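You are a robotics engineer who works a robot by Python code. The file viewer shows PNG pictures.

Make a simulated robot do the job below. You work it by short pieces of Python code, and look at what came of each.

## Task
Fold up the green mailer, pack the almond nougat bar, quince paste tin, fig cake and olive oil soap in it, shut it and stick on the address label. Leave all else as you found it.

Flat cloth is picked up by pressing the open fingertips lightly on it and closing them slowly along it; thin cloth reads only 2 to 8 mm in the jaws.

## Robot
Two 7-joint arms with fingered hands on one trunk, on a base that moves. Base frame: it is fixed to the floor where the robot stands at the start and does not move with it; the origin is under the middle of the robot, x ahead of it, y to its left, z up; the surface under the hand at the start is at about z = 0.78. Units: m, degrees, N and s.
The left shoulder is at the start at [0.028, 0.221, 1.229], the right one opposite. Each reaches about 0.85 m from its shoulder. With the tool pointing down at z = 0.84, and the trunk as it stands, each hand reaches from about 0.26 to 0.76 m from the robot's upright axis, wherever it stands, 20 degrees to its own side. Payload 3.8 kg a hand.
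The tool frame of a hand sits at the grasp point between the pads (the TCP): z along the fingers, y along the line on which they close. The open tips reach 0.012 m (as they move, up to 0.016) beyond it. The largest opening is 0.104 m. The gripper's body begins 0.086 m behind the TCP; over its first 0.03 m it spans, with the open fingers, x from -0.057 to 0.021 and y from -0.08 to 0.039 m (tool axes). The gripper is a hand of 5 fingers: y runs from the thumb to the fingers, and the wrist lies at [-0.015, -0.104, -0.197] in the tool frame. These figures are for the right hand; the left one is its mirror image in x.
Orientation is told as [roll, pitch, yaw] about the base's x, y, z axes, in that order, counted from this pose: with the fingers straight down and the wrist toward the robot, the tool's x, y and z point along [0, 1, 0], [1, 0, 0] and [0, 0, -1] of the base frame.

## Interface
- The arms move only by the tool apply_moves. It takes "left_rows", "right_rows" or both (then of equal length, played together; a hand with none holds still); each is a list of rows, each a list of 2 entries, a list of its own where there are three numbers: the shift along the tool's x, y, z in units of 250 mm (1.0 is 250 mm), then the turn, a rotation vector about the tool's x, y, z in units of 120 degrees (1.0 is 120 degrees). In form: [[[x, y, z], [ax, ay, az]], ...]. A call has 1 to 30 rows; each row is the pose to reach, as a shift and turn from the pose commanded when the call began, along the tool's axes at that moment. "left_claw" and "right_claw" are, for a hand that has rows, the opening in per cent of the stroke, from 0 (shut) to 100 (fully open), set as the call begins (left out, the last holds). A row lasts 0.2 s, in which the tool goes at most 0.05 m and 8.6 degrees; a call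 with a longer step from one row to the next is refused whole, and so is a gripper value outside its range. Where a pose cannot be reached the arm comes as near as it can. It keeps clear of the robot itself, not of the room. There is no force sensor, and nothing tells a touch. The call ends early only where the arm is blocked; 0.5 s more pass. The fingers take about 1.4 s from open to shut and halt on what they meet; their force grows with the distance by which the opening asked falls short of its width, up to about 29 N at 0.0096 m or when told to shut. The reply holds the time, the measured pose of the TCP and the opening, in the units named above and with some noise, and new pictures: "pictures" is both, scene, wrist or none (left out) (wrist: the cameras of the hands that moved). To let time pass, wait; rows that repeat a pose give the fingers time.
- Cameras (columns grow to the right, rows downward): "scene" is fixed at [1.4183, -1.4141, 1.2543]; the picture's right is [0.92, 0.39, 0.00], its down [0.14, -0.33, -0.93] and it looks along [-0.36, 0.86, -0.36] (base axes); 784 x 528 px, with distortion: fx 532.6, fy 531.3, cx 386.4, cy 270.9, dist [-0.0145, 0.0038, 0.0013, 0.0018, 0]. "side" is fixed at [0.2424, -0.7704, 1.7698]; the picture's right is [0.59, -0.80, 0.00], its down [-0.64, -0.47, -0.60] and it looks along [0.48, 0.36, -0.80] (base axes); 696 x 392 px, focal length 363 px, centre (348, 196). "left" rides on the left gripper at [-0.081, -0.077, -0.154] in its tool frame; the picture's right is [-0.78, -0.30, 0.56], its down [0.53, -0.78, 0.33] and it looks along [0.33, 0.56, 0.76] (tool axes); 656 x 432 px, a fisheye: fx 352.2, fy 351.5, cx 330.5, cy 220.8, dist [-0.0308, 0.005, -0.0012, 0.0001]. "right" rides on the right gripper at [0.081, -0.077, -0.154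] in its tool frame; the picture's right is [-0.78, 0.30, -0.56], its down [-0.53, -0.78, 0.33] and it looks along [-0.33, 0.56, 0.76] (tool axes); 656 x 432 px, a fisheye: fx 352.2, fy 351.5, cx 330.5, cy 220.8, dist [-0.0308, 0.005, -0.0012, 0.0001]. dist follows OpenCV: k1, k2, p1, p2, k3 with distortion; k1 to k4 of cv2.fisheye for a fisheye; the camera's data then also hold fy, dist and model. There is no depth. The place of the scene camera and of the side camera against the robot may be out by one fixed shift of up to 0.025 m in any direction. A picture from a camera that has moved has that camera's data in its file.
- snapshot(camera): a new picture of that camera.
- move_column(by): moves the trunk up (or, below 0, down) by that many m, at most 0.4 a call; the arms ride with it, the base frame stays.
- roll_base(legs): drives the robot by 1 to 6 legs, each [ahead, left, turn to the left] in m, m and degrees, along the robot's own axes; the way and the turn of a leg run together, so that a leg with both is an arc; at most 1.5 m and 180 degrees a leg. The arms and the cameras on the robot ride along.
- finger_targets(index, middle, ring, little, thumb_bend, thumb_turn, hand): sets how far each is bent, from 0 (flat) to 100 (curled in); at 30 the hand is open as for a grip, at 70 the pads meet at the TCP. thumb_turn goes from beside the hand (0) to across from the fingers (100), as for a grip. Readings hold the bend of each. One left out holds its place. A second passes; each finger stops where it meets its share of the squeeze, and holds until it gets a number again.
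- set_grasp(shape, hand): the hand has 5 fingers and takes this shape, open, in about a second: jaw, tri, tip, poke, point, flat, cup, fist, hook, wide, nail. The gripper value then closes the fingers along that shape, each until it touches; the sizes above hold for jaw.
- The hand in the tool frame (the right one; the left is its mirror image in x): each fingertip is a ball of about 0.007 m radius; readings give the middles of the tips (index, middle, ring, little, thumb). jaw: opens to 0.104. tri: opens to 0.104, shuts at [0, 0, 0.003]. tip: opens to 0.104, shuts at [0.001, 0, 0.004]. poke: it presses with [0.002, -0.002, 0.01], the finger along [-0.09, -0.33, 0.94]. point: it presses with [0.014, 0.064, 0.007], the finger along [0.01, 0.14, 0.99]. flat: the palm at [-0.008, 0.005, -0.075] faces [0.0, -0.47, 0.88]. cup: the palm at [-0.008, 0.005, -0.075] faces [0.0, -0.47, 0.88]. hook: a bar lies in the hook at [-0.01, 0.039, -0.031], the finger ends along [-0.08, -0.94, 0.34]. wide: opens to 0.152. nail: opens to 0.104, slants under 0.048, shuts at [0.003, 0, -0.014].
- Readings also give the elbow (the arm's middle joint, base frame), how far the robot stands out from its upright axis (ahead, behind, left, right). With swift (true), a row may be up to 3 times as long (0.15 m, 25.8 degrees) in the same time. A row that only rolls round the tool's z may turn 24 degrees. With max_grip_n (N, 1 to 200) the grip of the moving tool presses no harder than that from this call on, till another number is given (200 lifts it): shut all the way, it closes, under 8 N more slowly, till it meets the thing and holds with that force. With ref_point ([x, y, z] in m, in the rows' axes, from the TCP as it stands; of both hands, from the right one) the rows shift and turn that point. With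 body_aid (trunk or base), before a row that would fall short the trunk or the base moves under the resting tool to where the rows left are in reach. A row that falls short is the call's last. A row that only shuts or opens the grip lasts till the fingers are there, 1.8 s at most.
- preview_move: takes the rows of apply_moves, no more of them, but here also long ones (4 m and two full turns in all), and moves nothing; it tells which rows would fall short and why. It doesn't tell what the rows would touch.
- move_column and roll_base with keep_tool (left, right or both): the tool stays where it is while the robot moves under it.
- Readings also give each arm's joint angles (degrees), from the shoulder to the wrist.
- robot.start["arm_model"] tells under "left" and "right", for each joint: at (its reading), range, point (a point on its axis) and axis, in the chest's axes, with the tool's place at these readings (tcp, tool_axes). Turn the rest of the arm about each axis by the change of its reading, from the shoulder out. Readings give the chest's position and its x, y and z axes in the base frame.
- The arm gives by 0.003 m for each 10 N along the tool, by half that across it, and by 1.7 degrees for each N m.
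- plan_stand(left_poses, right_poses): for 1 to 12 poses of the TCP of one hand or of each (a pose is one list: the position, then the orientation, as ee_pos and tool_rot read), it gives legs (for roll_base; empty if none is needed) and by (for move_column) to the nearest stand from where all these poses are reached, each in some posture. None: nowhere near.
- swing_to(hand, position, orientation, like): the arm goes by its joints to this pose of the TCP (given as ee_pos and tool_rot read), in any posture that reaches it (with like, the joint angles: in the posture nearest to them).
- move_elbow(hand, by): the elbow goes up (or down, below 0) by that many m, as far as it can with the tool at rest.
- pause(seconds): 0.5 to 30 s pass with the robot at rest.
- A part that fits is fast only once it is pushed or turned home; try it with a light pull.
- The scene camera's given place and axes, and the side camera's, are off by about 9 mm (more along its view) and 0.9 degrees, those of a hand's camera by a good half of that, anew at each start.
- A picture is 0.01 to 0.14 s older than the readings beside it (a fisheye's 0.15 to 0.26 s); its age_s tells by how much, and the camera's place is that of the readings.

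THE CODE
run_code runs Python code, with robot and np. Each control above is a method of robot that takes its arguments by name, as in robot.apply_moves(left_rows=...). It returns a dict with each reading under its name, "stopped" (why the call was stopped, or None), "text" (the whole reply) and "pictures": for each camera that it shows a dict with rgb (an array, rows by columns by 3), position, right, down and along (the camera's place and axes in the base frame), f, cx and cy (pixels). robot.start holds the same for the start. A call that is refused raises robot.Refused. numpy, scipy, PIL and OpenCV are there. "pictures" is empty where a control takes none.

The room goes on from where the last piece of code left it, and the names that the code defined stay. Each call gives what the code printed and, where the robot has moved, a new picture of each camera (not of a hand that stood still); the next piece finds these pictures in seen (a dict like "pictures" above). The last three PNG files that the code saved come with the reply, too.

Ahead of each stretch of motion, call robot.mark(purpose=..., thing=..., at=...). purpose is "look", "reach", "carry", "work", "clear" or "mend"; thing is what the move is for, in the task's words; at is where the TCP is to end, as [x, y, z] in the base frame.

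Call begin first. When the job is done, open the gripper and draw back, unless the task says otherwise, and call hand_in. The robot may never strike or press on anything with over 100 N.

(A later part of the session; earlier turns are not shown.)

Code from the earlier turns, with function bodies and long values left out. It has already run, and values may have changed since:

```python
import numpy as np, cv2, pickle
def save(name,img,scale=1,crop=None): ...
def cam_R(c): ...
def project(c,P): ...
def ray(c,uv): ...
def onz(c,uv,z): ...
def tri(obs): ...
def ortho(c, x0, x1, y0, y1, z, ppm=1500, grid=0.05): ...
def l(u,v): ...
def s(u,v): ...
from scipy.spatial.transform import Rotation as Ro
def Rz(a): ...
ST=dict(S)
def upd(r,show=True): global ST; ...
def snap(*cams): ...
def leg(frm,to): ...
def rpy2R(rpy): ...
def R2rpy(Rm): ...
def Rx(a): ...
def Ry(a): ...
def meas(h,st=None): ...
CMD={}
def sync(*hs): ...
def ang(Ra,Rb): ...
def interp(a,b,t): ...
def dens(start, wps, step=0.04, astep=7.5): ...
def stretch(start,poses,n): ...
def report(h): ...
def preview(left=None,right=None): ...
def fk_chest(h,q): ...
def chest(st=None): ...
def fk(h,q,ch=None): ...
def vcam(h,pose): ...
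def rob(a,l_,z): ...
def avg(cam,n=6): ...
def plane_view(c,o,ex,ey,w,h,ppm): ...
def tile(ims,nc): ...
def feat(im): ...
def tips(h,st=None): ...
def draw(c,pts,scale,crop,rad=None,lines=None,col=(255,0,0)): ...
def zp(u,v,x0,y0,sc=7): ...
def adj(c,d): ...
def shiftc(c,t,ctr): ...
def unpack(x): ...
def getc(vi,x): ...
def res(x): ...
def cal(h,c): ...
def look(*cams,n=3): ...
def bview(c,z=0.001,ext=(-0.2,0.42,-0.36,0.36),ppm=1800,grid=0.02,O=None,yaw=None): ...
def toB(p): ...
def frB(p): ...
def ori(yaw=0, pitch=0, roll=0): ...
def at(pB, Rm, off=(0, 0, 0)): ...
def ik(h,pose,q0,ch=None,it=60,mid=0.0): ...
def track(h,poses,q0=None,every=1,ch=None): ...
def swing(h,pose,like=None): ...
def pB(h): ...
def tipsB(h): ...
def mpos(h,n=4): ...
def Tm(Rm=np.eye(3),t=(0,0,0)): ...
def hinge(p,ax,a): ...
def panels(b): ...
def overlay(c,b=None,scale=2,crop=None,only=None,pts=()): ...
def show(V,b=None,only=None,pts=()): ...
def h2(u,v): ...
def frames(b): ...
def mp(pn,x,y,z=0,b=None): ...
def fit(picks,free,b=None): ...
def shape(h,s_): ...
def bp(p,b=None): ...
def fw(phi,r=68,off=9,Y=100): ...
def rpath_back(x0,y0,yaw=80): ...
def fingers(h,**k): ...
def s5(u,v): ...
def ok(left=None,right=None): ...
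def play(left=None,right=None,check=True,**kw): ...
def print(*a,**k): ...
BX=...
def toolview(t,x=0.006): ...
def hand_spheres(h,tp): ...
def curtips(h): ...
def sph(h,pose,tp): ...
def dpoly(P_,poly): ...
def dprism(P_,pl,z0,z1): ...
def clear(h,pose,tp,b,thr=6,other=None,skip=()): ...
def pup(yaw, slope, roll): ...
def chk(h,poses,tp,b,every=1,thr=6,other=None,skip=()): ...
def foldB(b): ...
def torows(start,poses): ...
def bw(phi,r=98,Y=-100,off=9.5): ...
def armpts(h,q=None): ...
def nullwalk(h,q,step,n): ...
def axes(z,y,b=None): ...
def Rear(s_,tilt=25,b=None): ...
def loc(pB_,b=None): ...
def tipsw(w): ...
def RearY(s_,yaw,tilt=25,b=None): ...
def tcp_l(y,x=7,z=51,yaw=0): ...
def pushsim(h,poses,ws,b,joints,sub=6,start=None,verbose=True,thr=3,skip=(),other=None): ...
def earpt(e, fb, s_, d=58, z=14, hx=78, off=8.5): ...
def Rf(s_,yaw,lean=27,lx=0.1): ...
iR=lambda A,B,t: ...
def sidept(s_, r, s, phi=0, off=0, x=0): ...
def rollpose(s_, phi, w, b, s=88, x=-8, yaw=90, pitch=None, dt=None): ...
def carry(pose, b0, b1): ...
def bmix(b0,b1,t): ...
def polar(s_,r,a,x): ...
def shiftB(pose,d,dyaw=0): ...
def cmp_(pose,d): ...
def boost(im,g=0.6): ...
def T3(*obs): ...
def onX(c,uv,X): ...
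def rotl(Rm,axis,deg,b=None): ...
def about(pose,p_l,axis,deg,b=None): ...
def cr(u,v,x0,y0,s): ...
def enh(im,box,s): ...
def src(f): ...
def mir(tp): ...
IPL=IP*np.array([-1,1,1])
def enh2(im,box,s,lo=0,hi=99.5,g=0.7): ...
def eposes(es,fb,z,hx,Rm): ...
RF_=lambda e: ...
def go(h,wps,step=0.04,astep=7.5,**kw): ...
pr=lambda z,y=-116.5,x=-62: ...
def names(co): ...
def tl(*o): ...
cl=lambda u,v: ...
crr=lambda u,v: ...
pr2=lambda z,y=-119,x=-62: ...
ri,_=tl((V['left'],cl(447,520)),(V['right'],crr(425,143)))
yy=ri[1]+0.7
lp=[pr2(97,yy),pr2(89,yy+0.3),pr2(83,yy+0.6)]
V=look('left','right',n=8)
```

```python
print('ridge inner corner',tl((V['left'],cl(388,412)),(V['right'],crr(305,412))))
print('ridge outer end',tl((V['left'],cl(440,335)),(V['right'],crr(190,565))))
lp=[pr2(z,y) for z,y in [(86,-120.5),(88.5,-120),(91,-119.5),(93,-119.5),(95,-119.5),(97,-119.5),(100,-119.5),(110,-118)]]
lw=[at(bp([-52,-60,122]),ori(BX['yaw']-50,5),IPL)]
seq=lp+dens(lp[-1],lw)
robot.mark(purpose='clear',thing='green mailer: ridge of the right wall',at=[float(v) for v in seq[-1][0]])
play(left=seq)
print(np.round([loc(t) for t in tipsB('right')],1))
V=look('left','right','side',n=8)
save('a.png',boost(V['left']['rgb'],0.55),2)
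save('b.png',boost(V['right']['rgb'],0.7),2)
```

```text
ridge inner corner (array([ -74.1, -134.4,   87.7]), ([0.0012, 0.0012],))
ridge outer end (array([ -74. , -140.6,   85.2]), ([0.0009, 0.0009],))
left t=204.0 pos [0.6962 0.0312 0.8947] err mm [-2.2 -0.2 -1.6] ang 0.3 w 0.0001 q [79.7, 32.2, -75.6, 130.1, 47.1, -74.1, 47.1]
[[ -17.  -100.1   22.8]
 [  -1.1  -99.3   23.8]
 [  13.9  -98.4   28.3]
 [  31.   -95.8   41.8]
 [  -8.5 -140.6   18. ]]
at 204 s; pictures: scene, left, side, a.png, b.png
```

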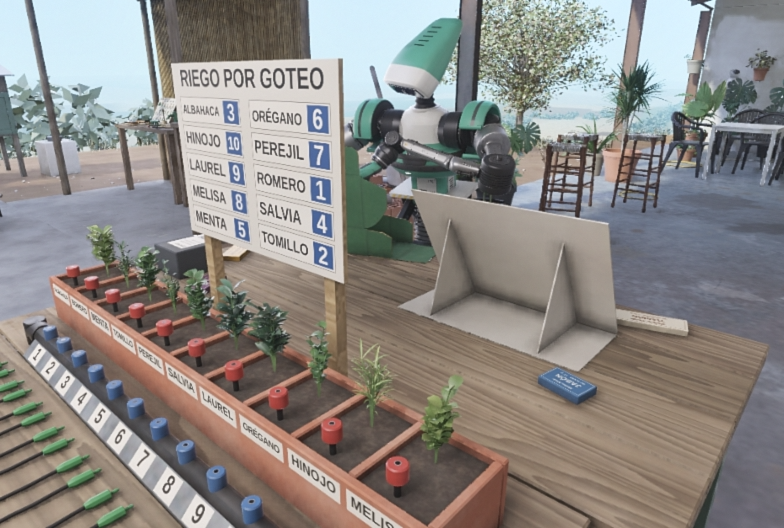

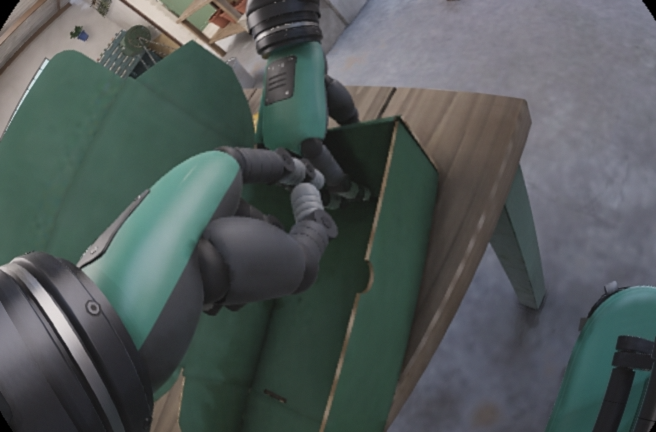

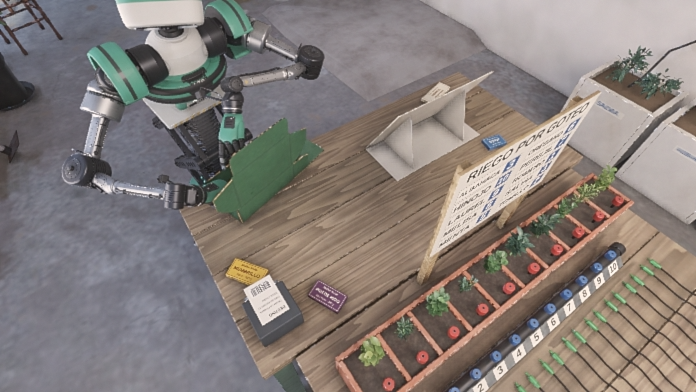

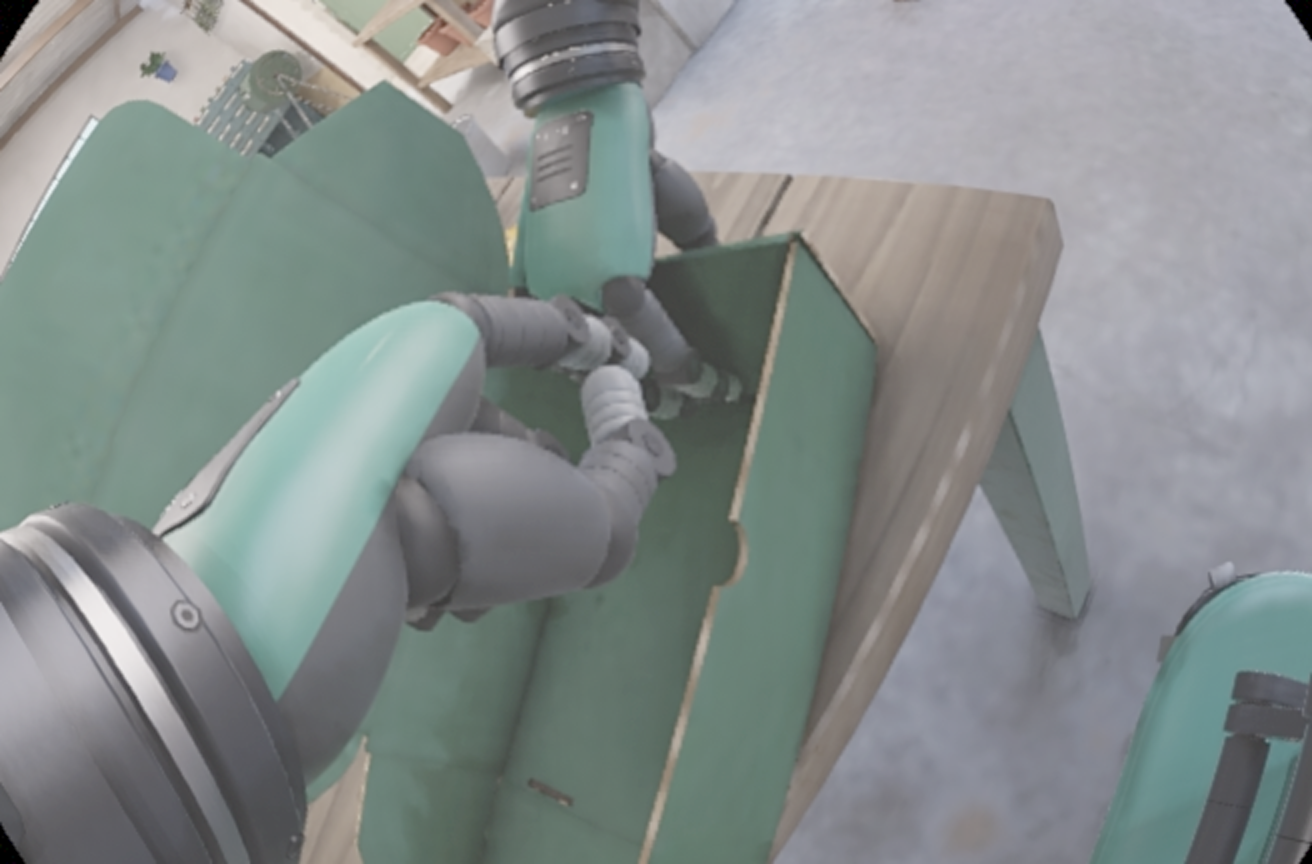

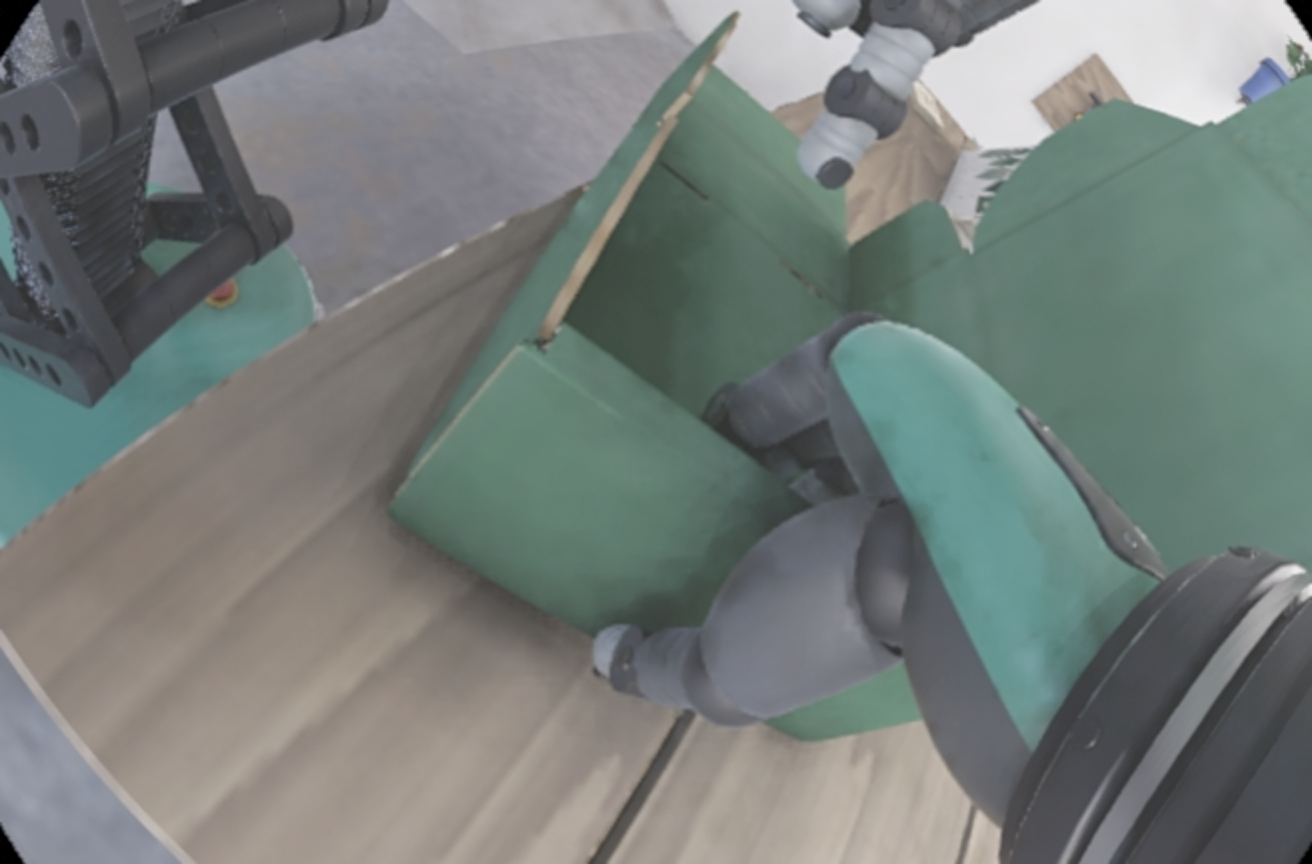

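```python
V=look('left','right','side',n=14)
save('a.png',enh2(V['left']['rgb'],(310,105,420,235),8,hi=70,g=0.8))
picks=[(V['right'],h2(390,511),'sR',(-80,-123)),(V['right'],h2(526,342),'sR',(-80,-208)),(V['right'],h2(805,741),'sR',(80,-123)),
 (V['right'],h2(1116,99),'dL',(284,186)),(V['right'],h2(736,12),'eFL',(-147,196)),(V['right'],h2(713,66),'iL',(-74,296)),(V['right'],h2(972,252),'lid',(162,112)),(V['right'],h2(685,181),'base',(-42.5,115.5)),(V['right'],h2(807,283),'base',(42.5,115.5)),
 (V['left'],h2(550,793),'base',(42.5,115.5)),(V['left'],h2(876,346),'sR',(-80,-123)),(V['left'],h2(801,232),'sR',(-80,-208)),(V['left'],h2(734,521),'F',(-163,-10)),(V['left'],h2(716,590),'F',(-163,10)),(V['left'],h2(385,82),'dR',(284,-186))]
b=fit(picks,['x','y','z','yaw','roll','pitch','sR','F','Bk'],dict(BX))
save('b.png',overlay(V['left'],dict(b,iR=180),5,(300,100,450,250)))
print(np.round([loc(t,b) for t in tipsB('right')],1))
```

```text
{'x': -64.9, 'y': -67.6, 'z': 3.1, 'yaw': 6.5, 'roll': 0.4, 'pitch': 0.2, 'sR': 88.8, 'F': 90.3, 'Bk': 84.5} res [-0.9  0.1  2.5  0.3  1.  -0.   1.4 -0.3  1.2  0.5 -5.1 -6.7  0.   2.4 -0.2  0.5 -1.8 -0.3 -0.3  0.4  2.5  1.4  0.5 -0.5 -0.3  3.2  1.  -0.4  0.  -2.3]
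[[ -16.7  -93.2   22.8]
 [  -0.8  -93.6   23.8]
 [  14.3  -93.7   28.3]
 [  31.5  -92.4   41.8]
 [ -11.1 -134.2   18. ]]
at 204 s; pictures: a.png, b.png
```

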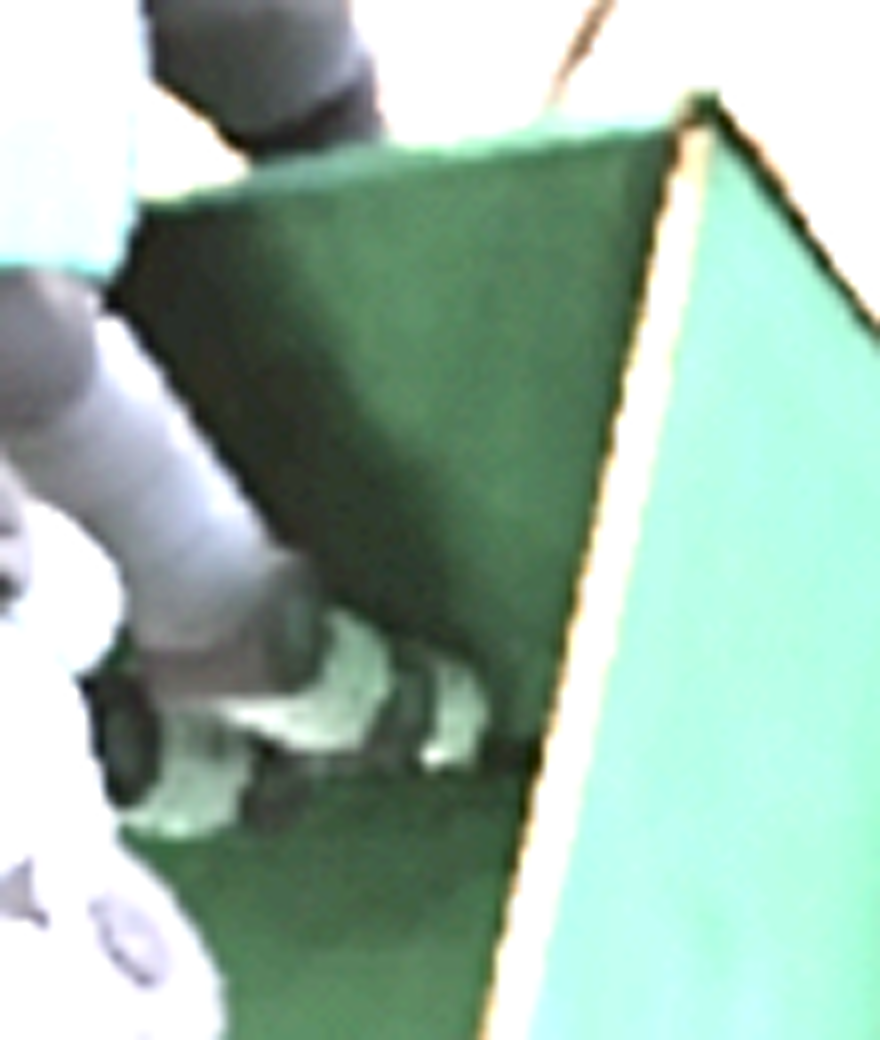

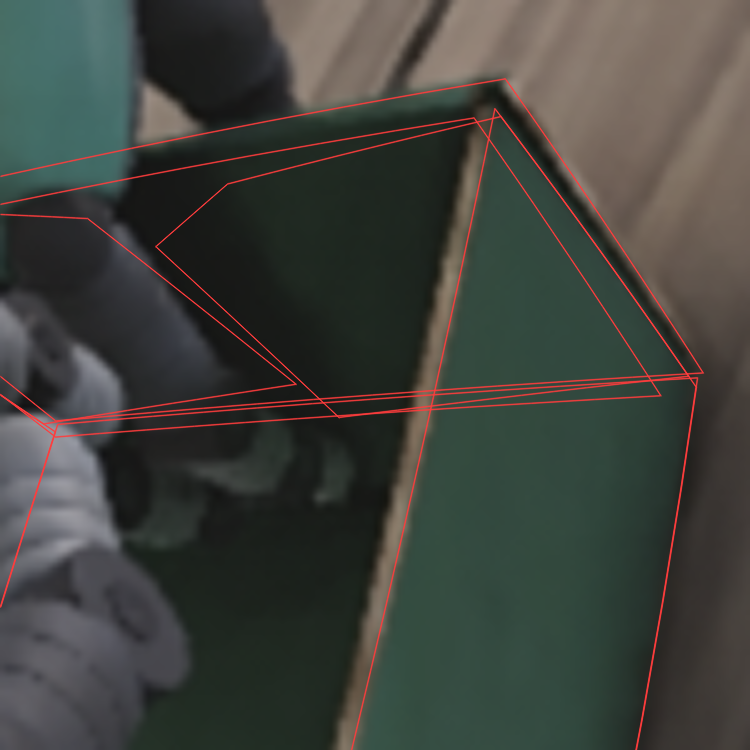

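```python
BX.update(b); BX.update(z=2.5,roll=0,pitch=0,iR=163)
Lh0=(np.array([0.8427,-0.1142,0.8329]),Ro.from_matrix(np.array([[0.6391,-0.0568,-0.767],[-0.0832,-0.9965,0.0044],[-0.7646,0.061,-0.6416]])).as_matrix())
b0=dict(BX,x=-72.8,y=-64.4,yaw=9.3,z=2)
LH=carry(Lh0,b0,dict(BX,z=2))
print(np.round(loc(toB(LH[0])*1000),1))
LH=cmp_(LH,[2,0,3.5])   # unpressed
out=lambda d,dx=0:cmp_((LH[0]-LH[1][:,2]*d/1000,LH[1]),[dx,0,0])
C=CMD['left'][1]
P2=out(90,8)
lw=[at(bp([20,40,122]),iR(C,P2[1],0.35),IPL),at(bp([50,150,125]),iR(C,P2[1],0.65),IPL),at(bp([75,225,128]),iR(C,P2[1],0.85),IPL),P2]
seq=dens(CMD['left'],lw)
oth=(CMD['right'],np.array(curtips('right')))
chk('left',seq,'point',BX,thr=14,other=oth)
print(clear('left',P2,'jaw',BX,thr=25),clear('left',P2,'shut',BX,thr=25))
seq2=dens(P2,[out(45,3),LH],step=0.02)
chk('left',seq2,tipsw(55),BX,thr=12)
print(preview(left=seq+dens(P2,[out(45,3),LH])))
```

```text
[ 82.  148.5  53.9]
{} {}
every row is in reach
left fingertips at the last pose, as now bent (base frame): [[0.819, -0.192, 0.849], [0.885, -0.128, 0.863], [0.899, -0.127, 0.856], [0.91, -0.129, 0.849], [0.841, -0.161, 0.867]]
at 204 s; pictures: scene, side
```

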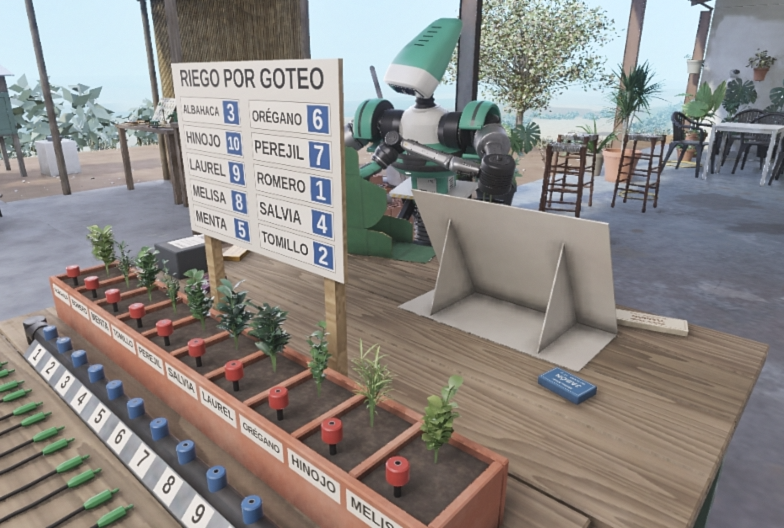

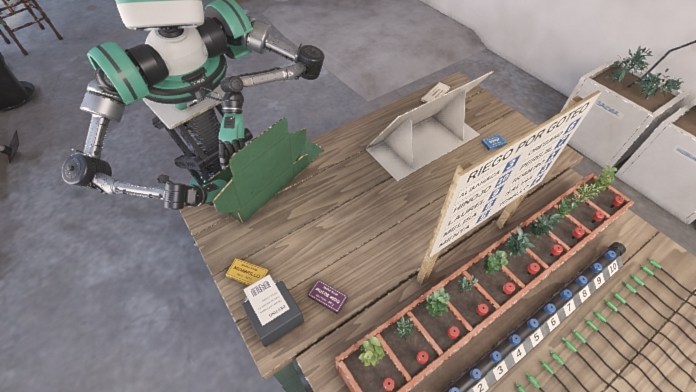

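```python
robot.mark(purpose='mend',thing='green mailer: left back ear',at=[float(v) for v in LH[0]])
play(left=seq)
shape('left','jaw')
V=look('left',n=5)
save('a.png',overlay(V['left'],BX,2))
save('b.png',enh2(V['left']['rgb'],(520,160,656,330),6,hi=60,g=0.8))
```

```text
left t=206.9 pos [ 0.9034 -0.1439  0.8956] err mm [ 0.3 -1.3  1.5] ang 0.3 w 0.0001 q [62.5, 76.4, -64.1, 116.6, 84.7, -21.8, 51.8]
jaw [30.0, 36.0, 36.0, 41.0, 32.0, 96.0] [[-0.0067, 0.0595, 0.0022], [0.0105, 0.051, 0.0036], [0.0282, 0.0513, 0.0021], [0.0425, 0.0476, -0.0148], [-0.0007, -0.0565, 0.002]]
at 208 s; pictures: scene, left, side, a.png, b.png
```

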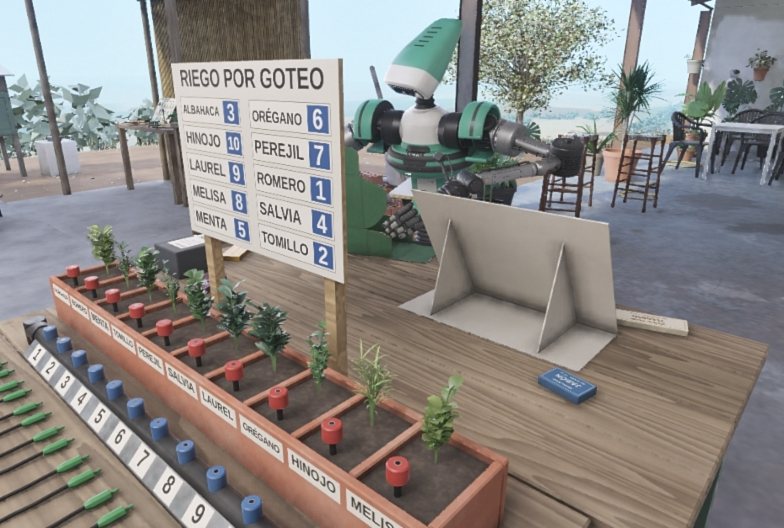

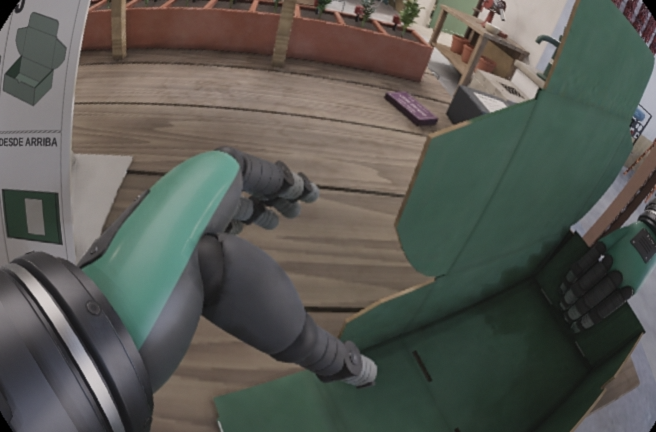

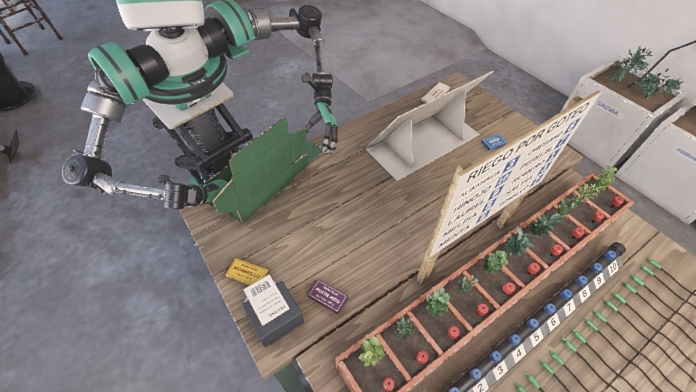

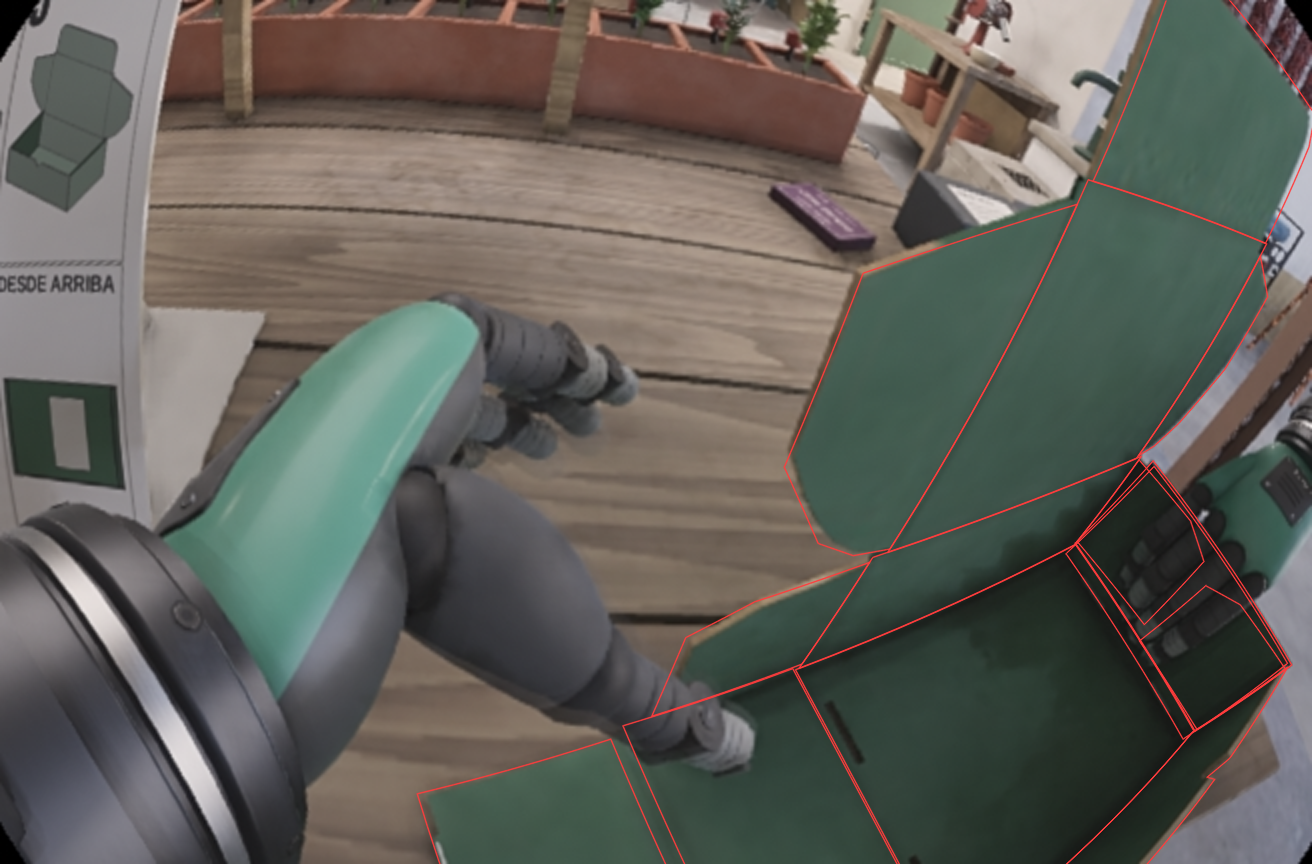

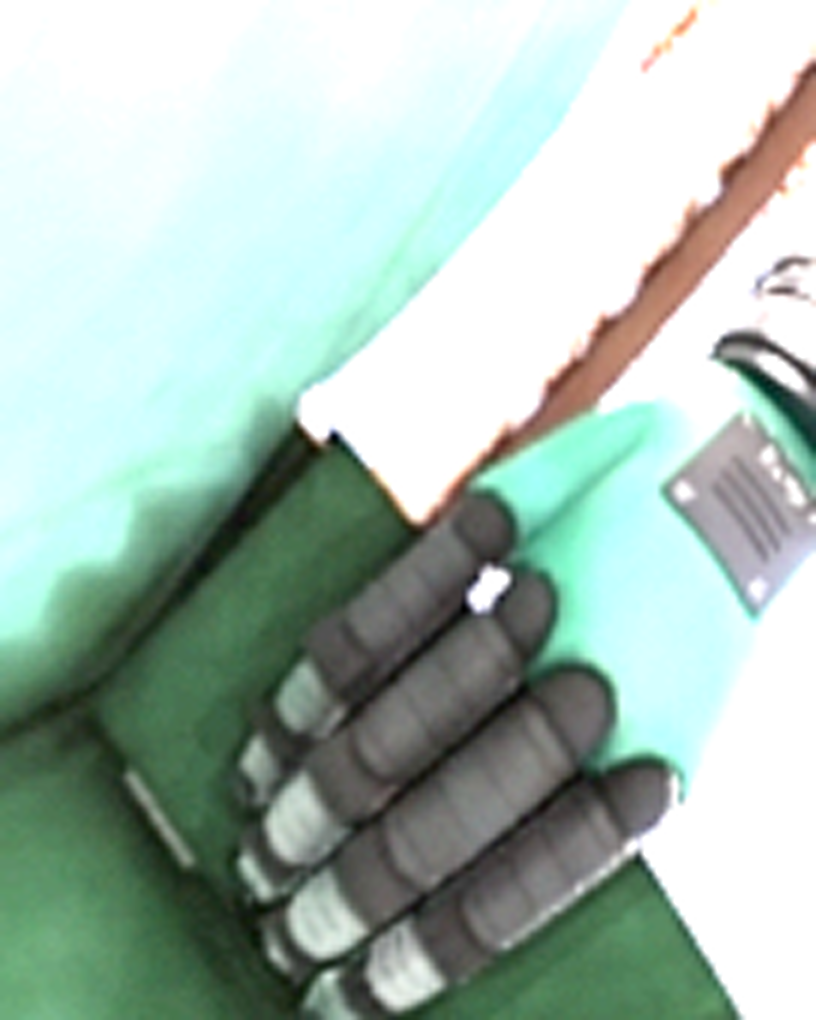

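```python
LH=cmp_(LH,[-1,0,0])
go('left',[out(45,3),LH],lc=35)
play(left=[LH],lc=0,max_grip_n=24)
play(left=[cmp_(LH,[0,0,-4.5])])
print(ST['left_bend']); print(np.round([loc(t) for t in tipsB('left')],1))
V=look('left','right','side',n=4)
show(V,dict(BX,Bk=89))
```

```text
left t=209.4 pos [ 0.8337 -0.1308  0.8357] err mm [-0.7 -1.  -0.7] ang 0.1 w 0.0439 q [53.8, 63.6, -63.3, 115.4, 50.4, -22.4, 77.0]
left t=211.4 pos [ 0.8334 -0.1305  0.8357] err mm [-1.  -0.7 -0.7] ang 0.1 w 0.0002 q [53.7, 63.6, -63.2, 115.5, 50.3, -22.6, 77.1]
left t=212.0 pos [ 0.8333 -0.1295  0.8342] err mm [-1.1  0.3  2.3] ang 0.3 w 0.0002 q [53.4, 63.4, -63.2, 115.2, 50.0, -21.9, 76.9]
[70.0, 71.0, 72.0, 72.0, 70.0, 100.0]
[[ 89.1 142.2  55.1]
 [ 86.9 151.6  45.8]
 [ 85.5 164.7  35.7]
 [ 88.9 183.2  30.6]
 [ 76.7 144.9  54.6]]
at 212 s; pictures: scene, left, side, a.png, b.png, c.png
```

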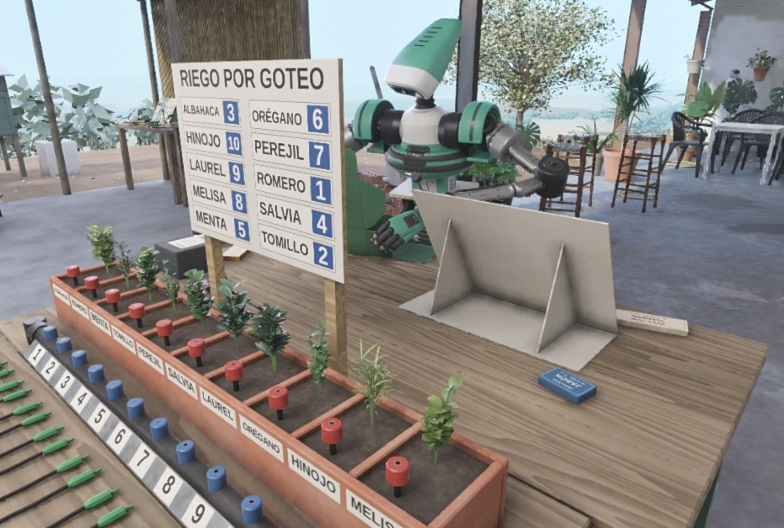

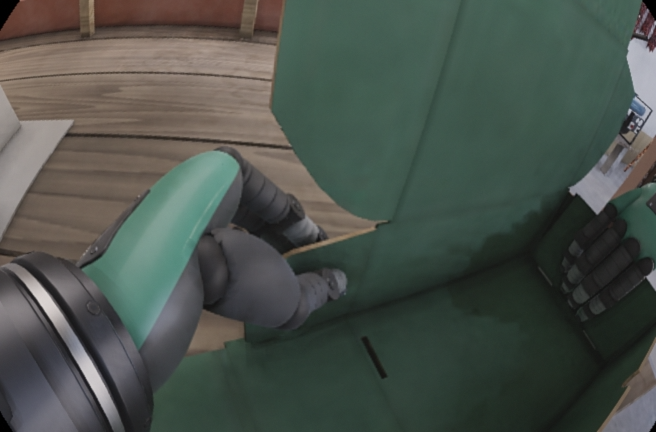

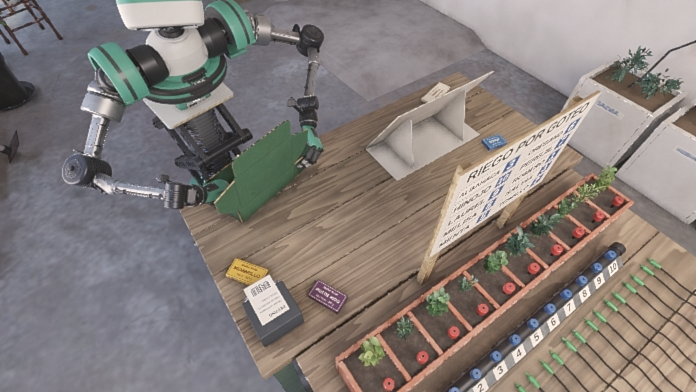

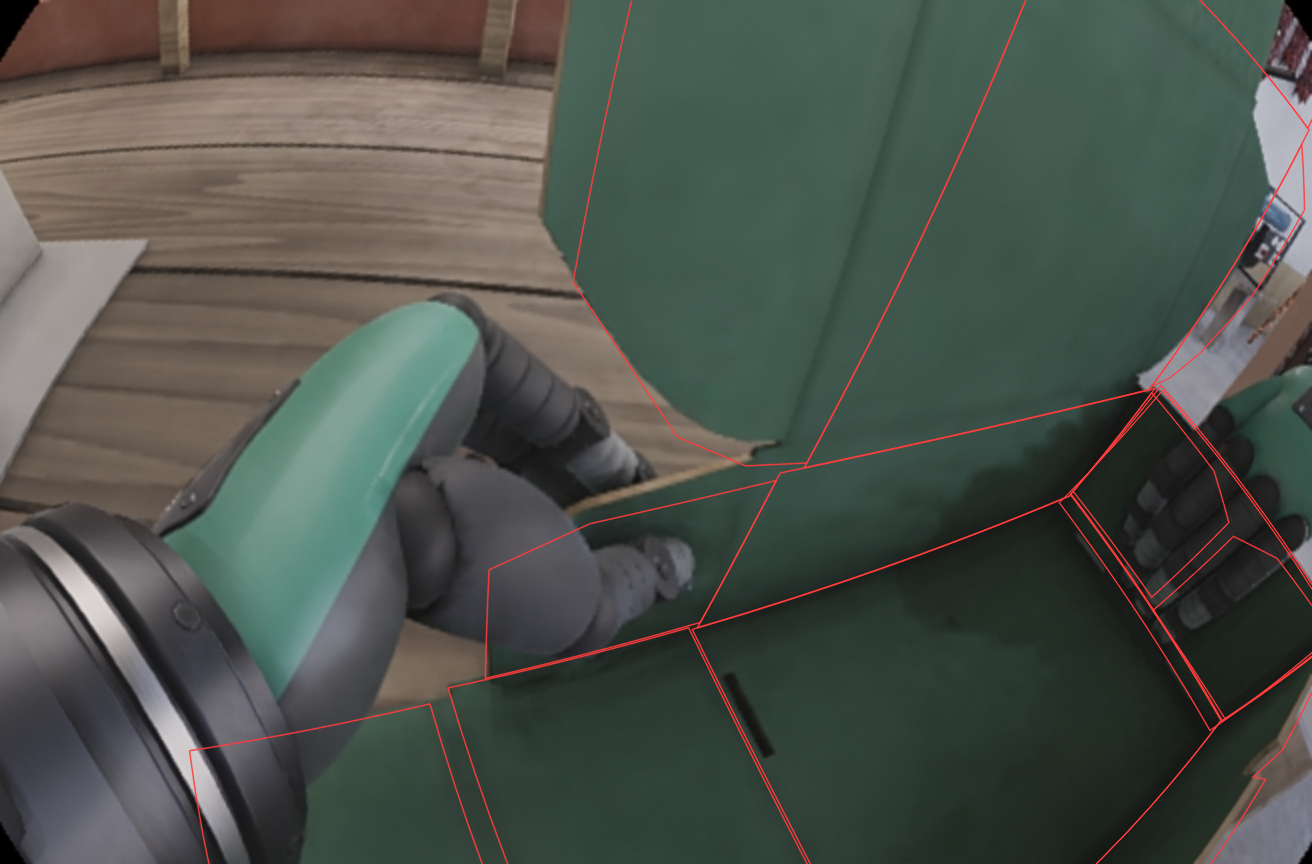

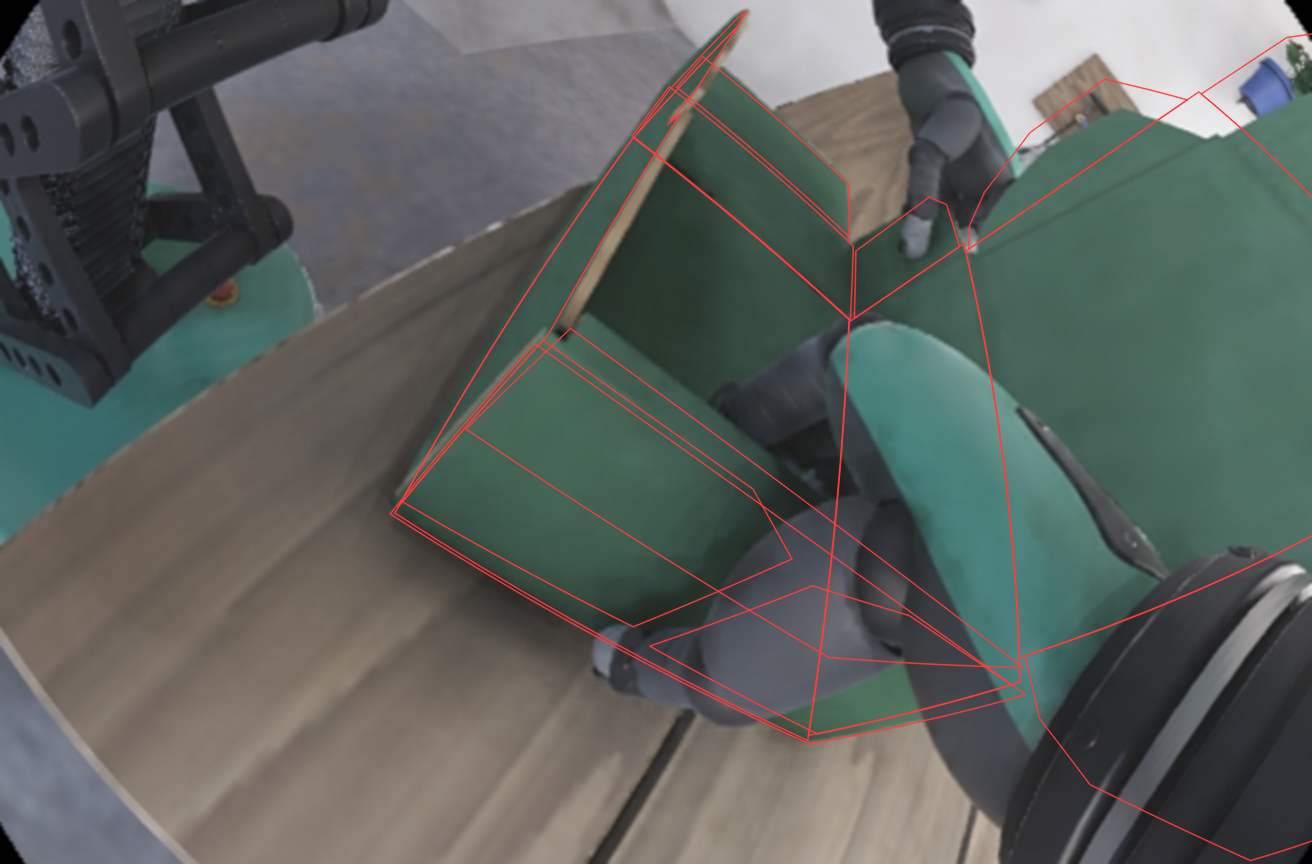

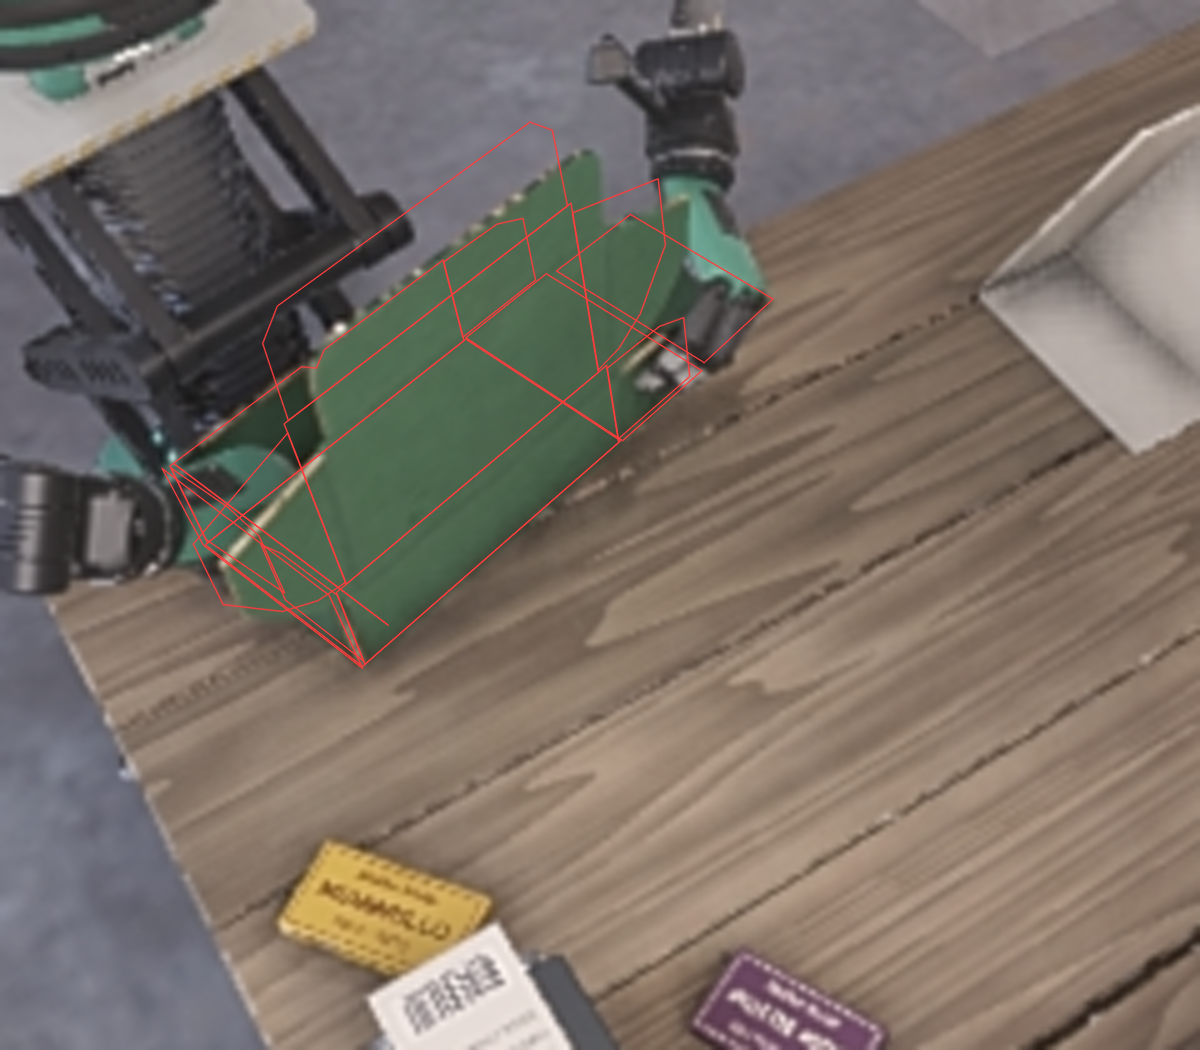

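```python
print(src(about))
l1=about(CMD['left'],[79,0,2],[0,1,0],-4)
l1=cmp_(l1,[-3,0,-1.5])
print(np.round(loc(toB(l1[0])*1000),1),np.round(loc(toB(CMD['left'][0])*1000),1))
Rr=CMD['right']
up=[cmp_(Rr,[0,0,4]),cmp_(Rr,[0,2,25]),cmp_(Rr,[0,4,60]),cmp_(Rr,[-3,0,95]),cmp_(Rr,[-10,-15,125])]
chk('right',up,'jaw',dict(BX,sR=72,iR=125),thr=5)
print(preview(left=[l1]*5,right=up))
```

```text
b   L1  BX b NULL BYAW  NULL b 'yaw'   @ np NULL|self axis float  @ a Ro NULL|self a np NULL|self deg  *  NULL|self  Rr NULL NULL b  1000 /  o  Rr pose 0  o - @ + pose 1  @  
[ 76.5 148.5  51.6] [ 83.  148.5  52.9]
right 0 {'thumb1/sR': -7, 'thumb1/iR': -4, 'little2/iR': -2, 'thumb2/sR': -1, 'index2/iR': -1, 'index1/iR': 1, 'ring2/iR': 5}
right 1 {'thumb2/sR': -3, 'thumb1/sR': 1, 'thumb2/iR': 1, 'thumb1/iR': 1}
right 2 {'thumb2/sR': 2, 'thumbT/sR': 4}
every row is in reach
left fingertips at the last pose, as now bent (base frame): [[0.829, -0.13, 0.83], [0.839, -0.13, 0.819], [0.851, -0.128, 0.809], [0.87, -0.133, 0.805], [0.832, -0.118, 0.829]]
right fingertips at the last pose, as now bent (base frame): [[0.584, -0.013, 0.927], [0.583, -0.029, 0.928], [0.583, -0.045, 0.932], [0.584, -0.062, 0.946], [0.543, -0.019, 0.922]]
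at 212 s; pictures: scene, side
```

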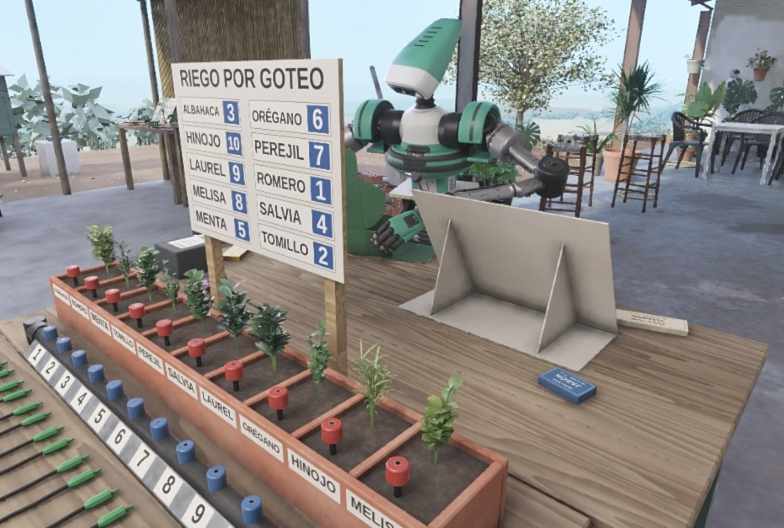

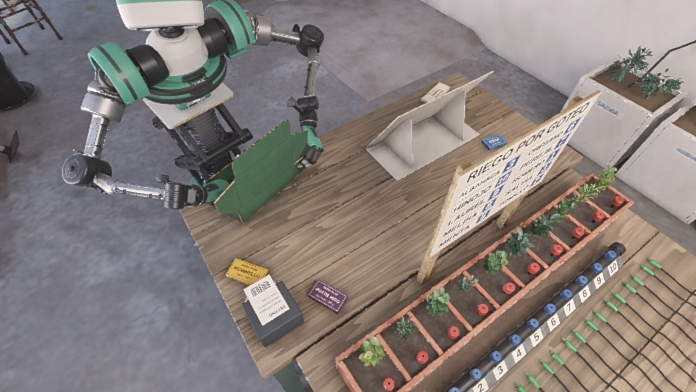

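```python
up=[cmp_(Rr,[0,0,3]),cmp_(Rr,[0,0,7]),cmp_(Rr,[0,0,12]),cmp_(Rr,[0,0,20]),cmp_(Rr,[0,0,32]),cmp_(Rr,[0,0,50]),cmp_(Rr,[0,0,75]),cmp_(Rr,[-3,-3,100]),cmp_(Rr,[-15,-20,125])]
Lc=CMD['left']
robot.mark(purpose='mend',thing='green mailer: right side flap',at=[float(v) for v in up[-1][0]])
play(left=[((Lc[0]+l1[0])/2,iR(Lc[1],l1[1],0.5)),l1],right=up,rc=100,pad='end')
V=look('left','right','side',n=6)
save('a.png',boost(V['left']['rgb'],0.55),2)
save('b.png',boost(V['right']['rgb'],0.7),2)
save('c.png',boost(V['side']['rgb'],0.7),5,(170,90,410,300))
```

```text
left t=214.9 pos [ 0.8345 -0.1253  0.8347] err mm [-0.1 -2.   4.1] ang 0.4 w 0.0002 q [47.6, 63.7, -59.6, 116.8, 40.0, -19.8, 81.5]
right t=214.9 pos [ 0.5643 -0.0135  0.9297] err mm [ 1.3  0.3 -1.1] ang 0.3 w 0.0967 q [54.9, 55.7, -29.7, 103.9, 109.5, -91.0, -57.3]
at 220 s; pictures: scene, right, left, side, a.png, b.png, c.png
```

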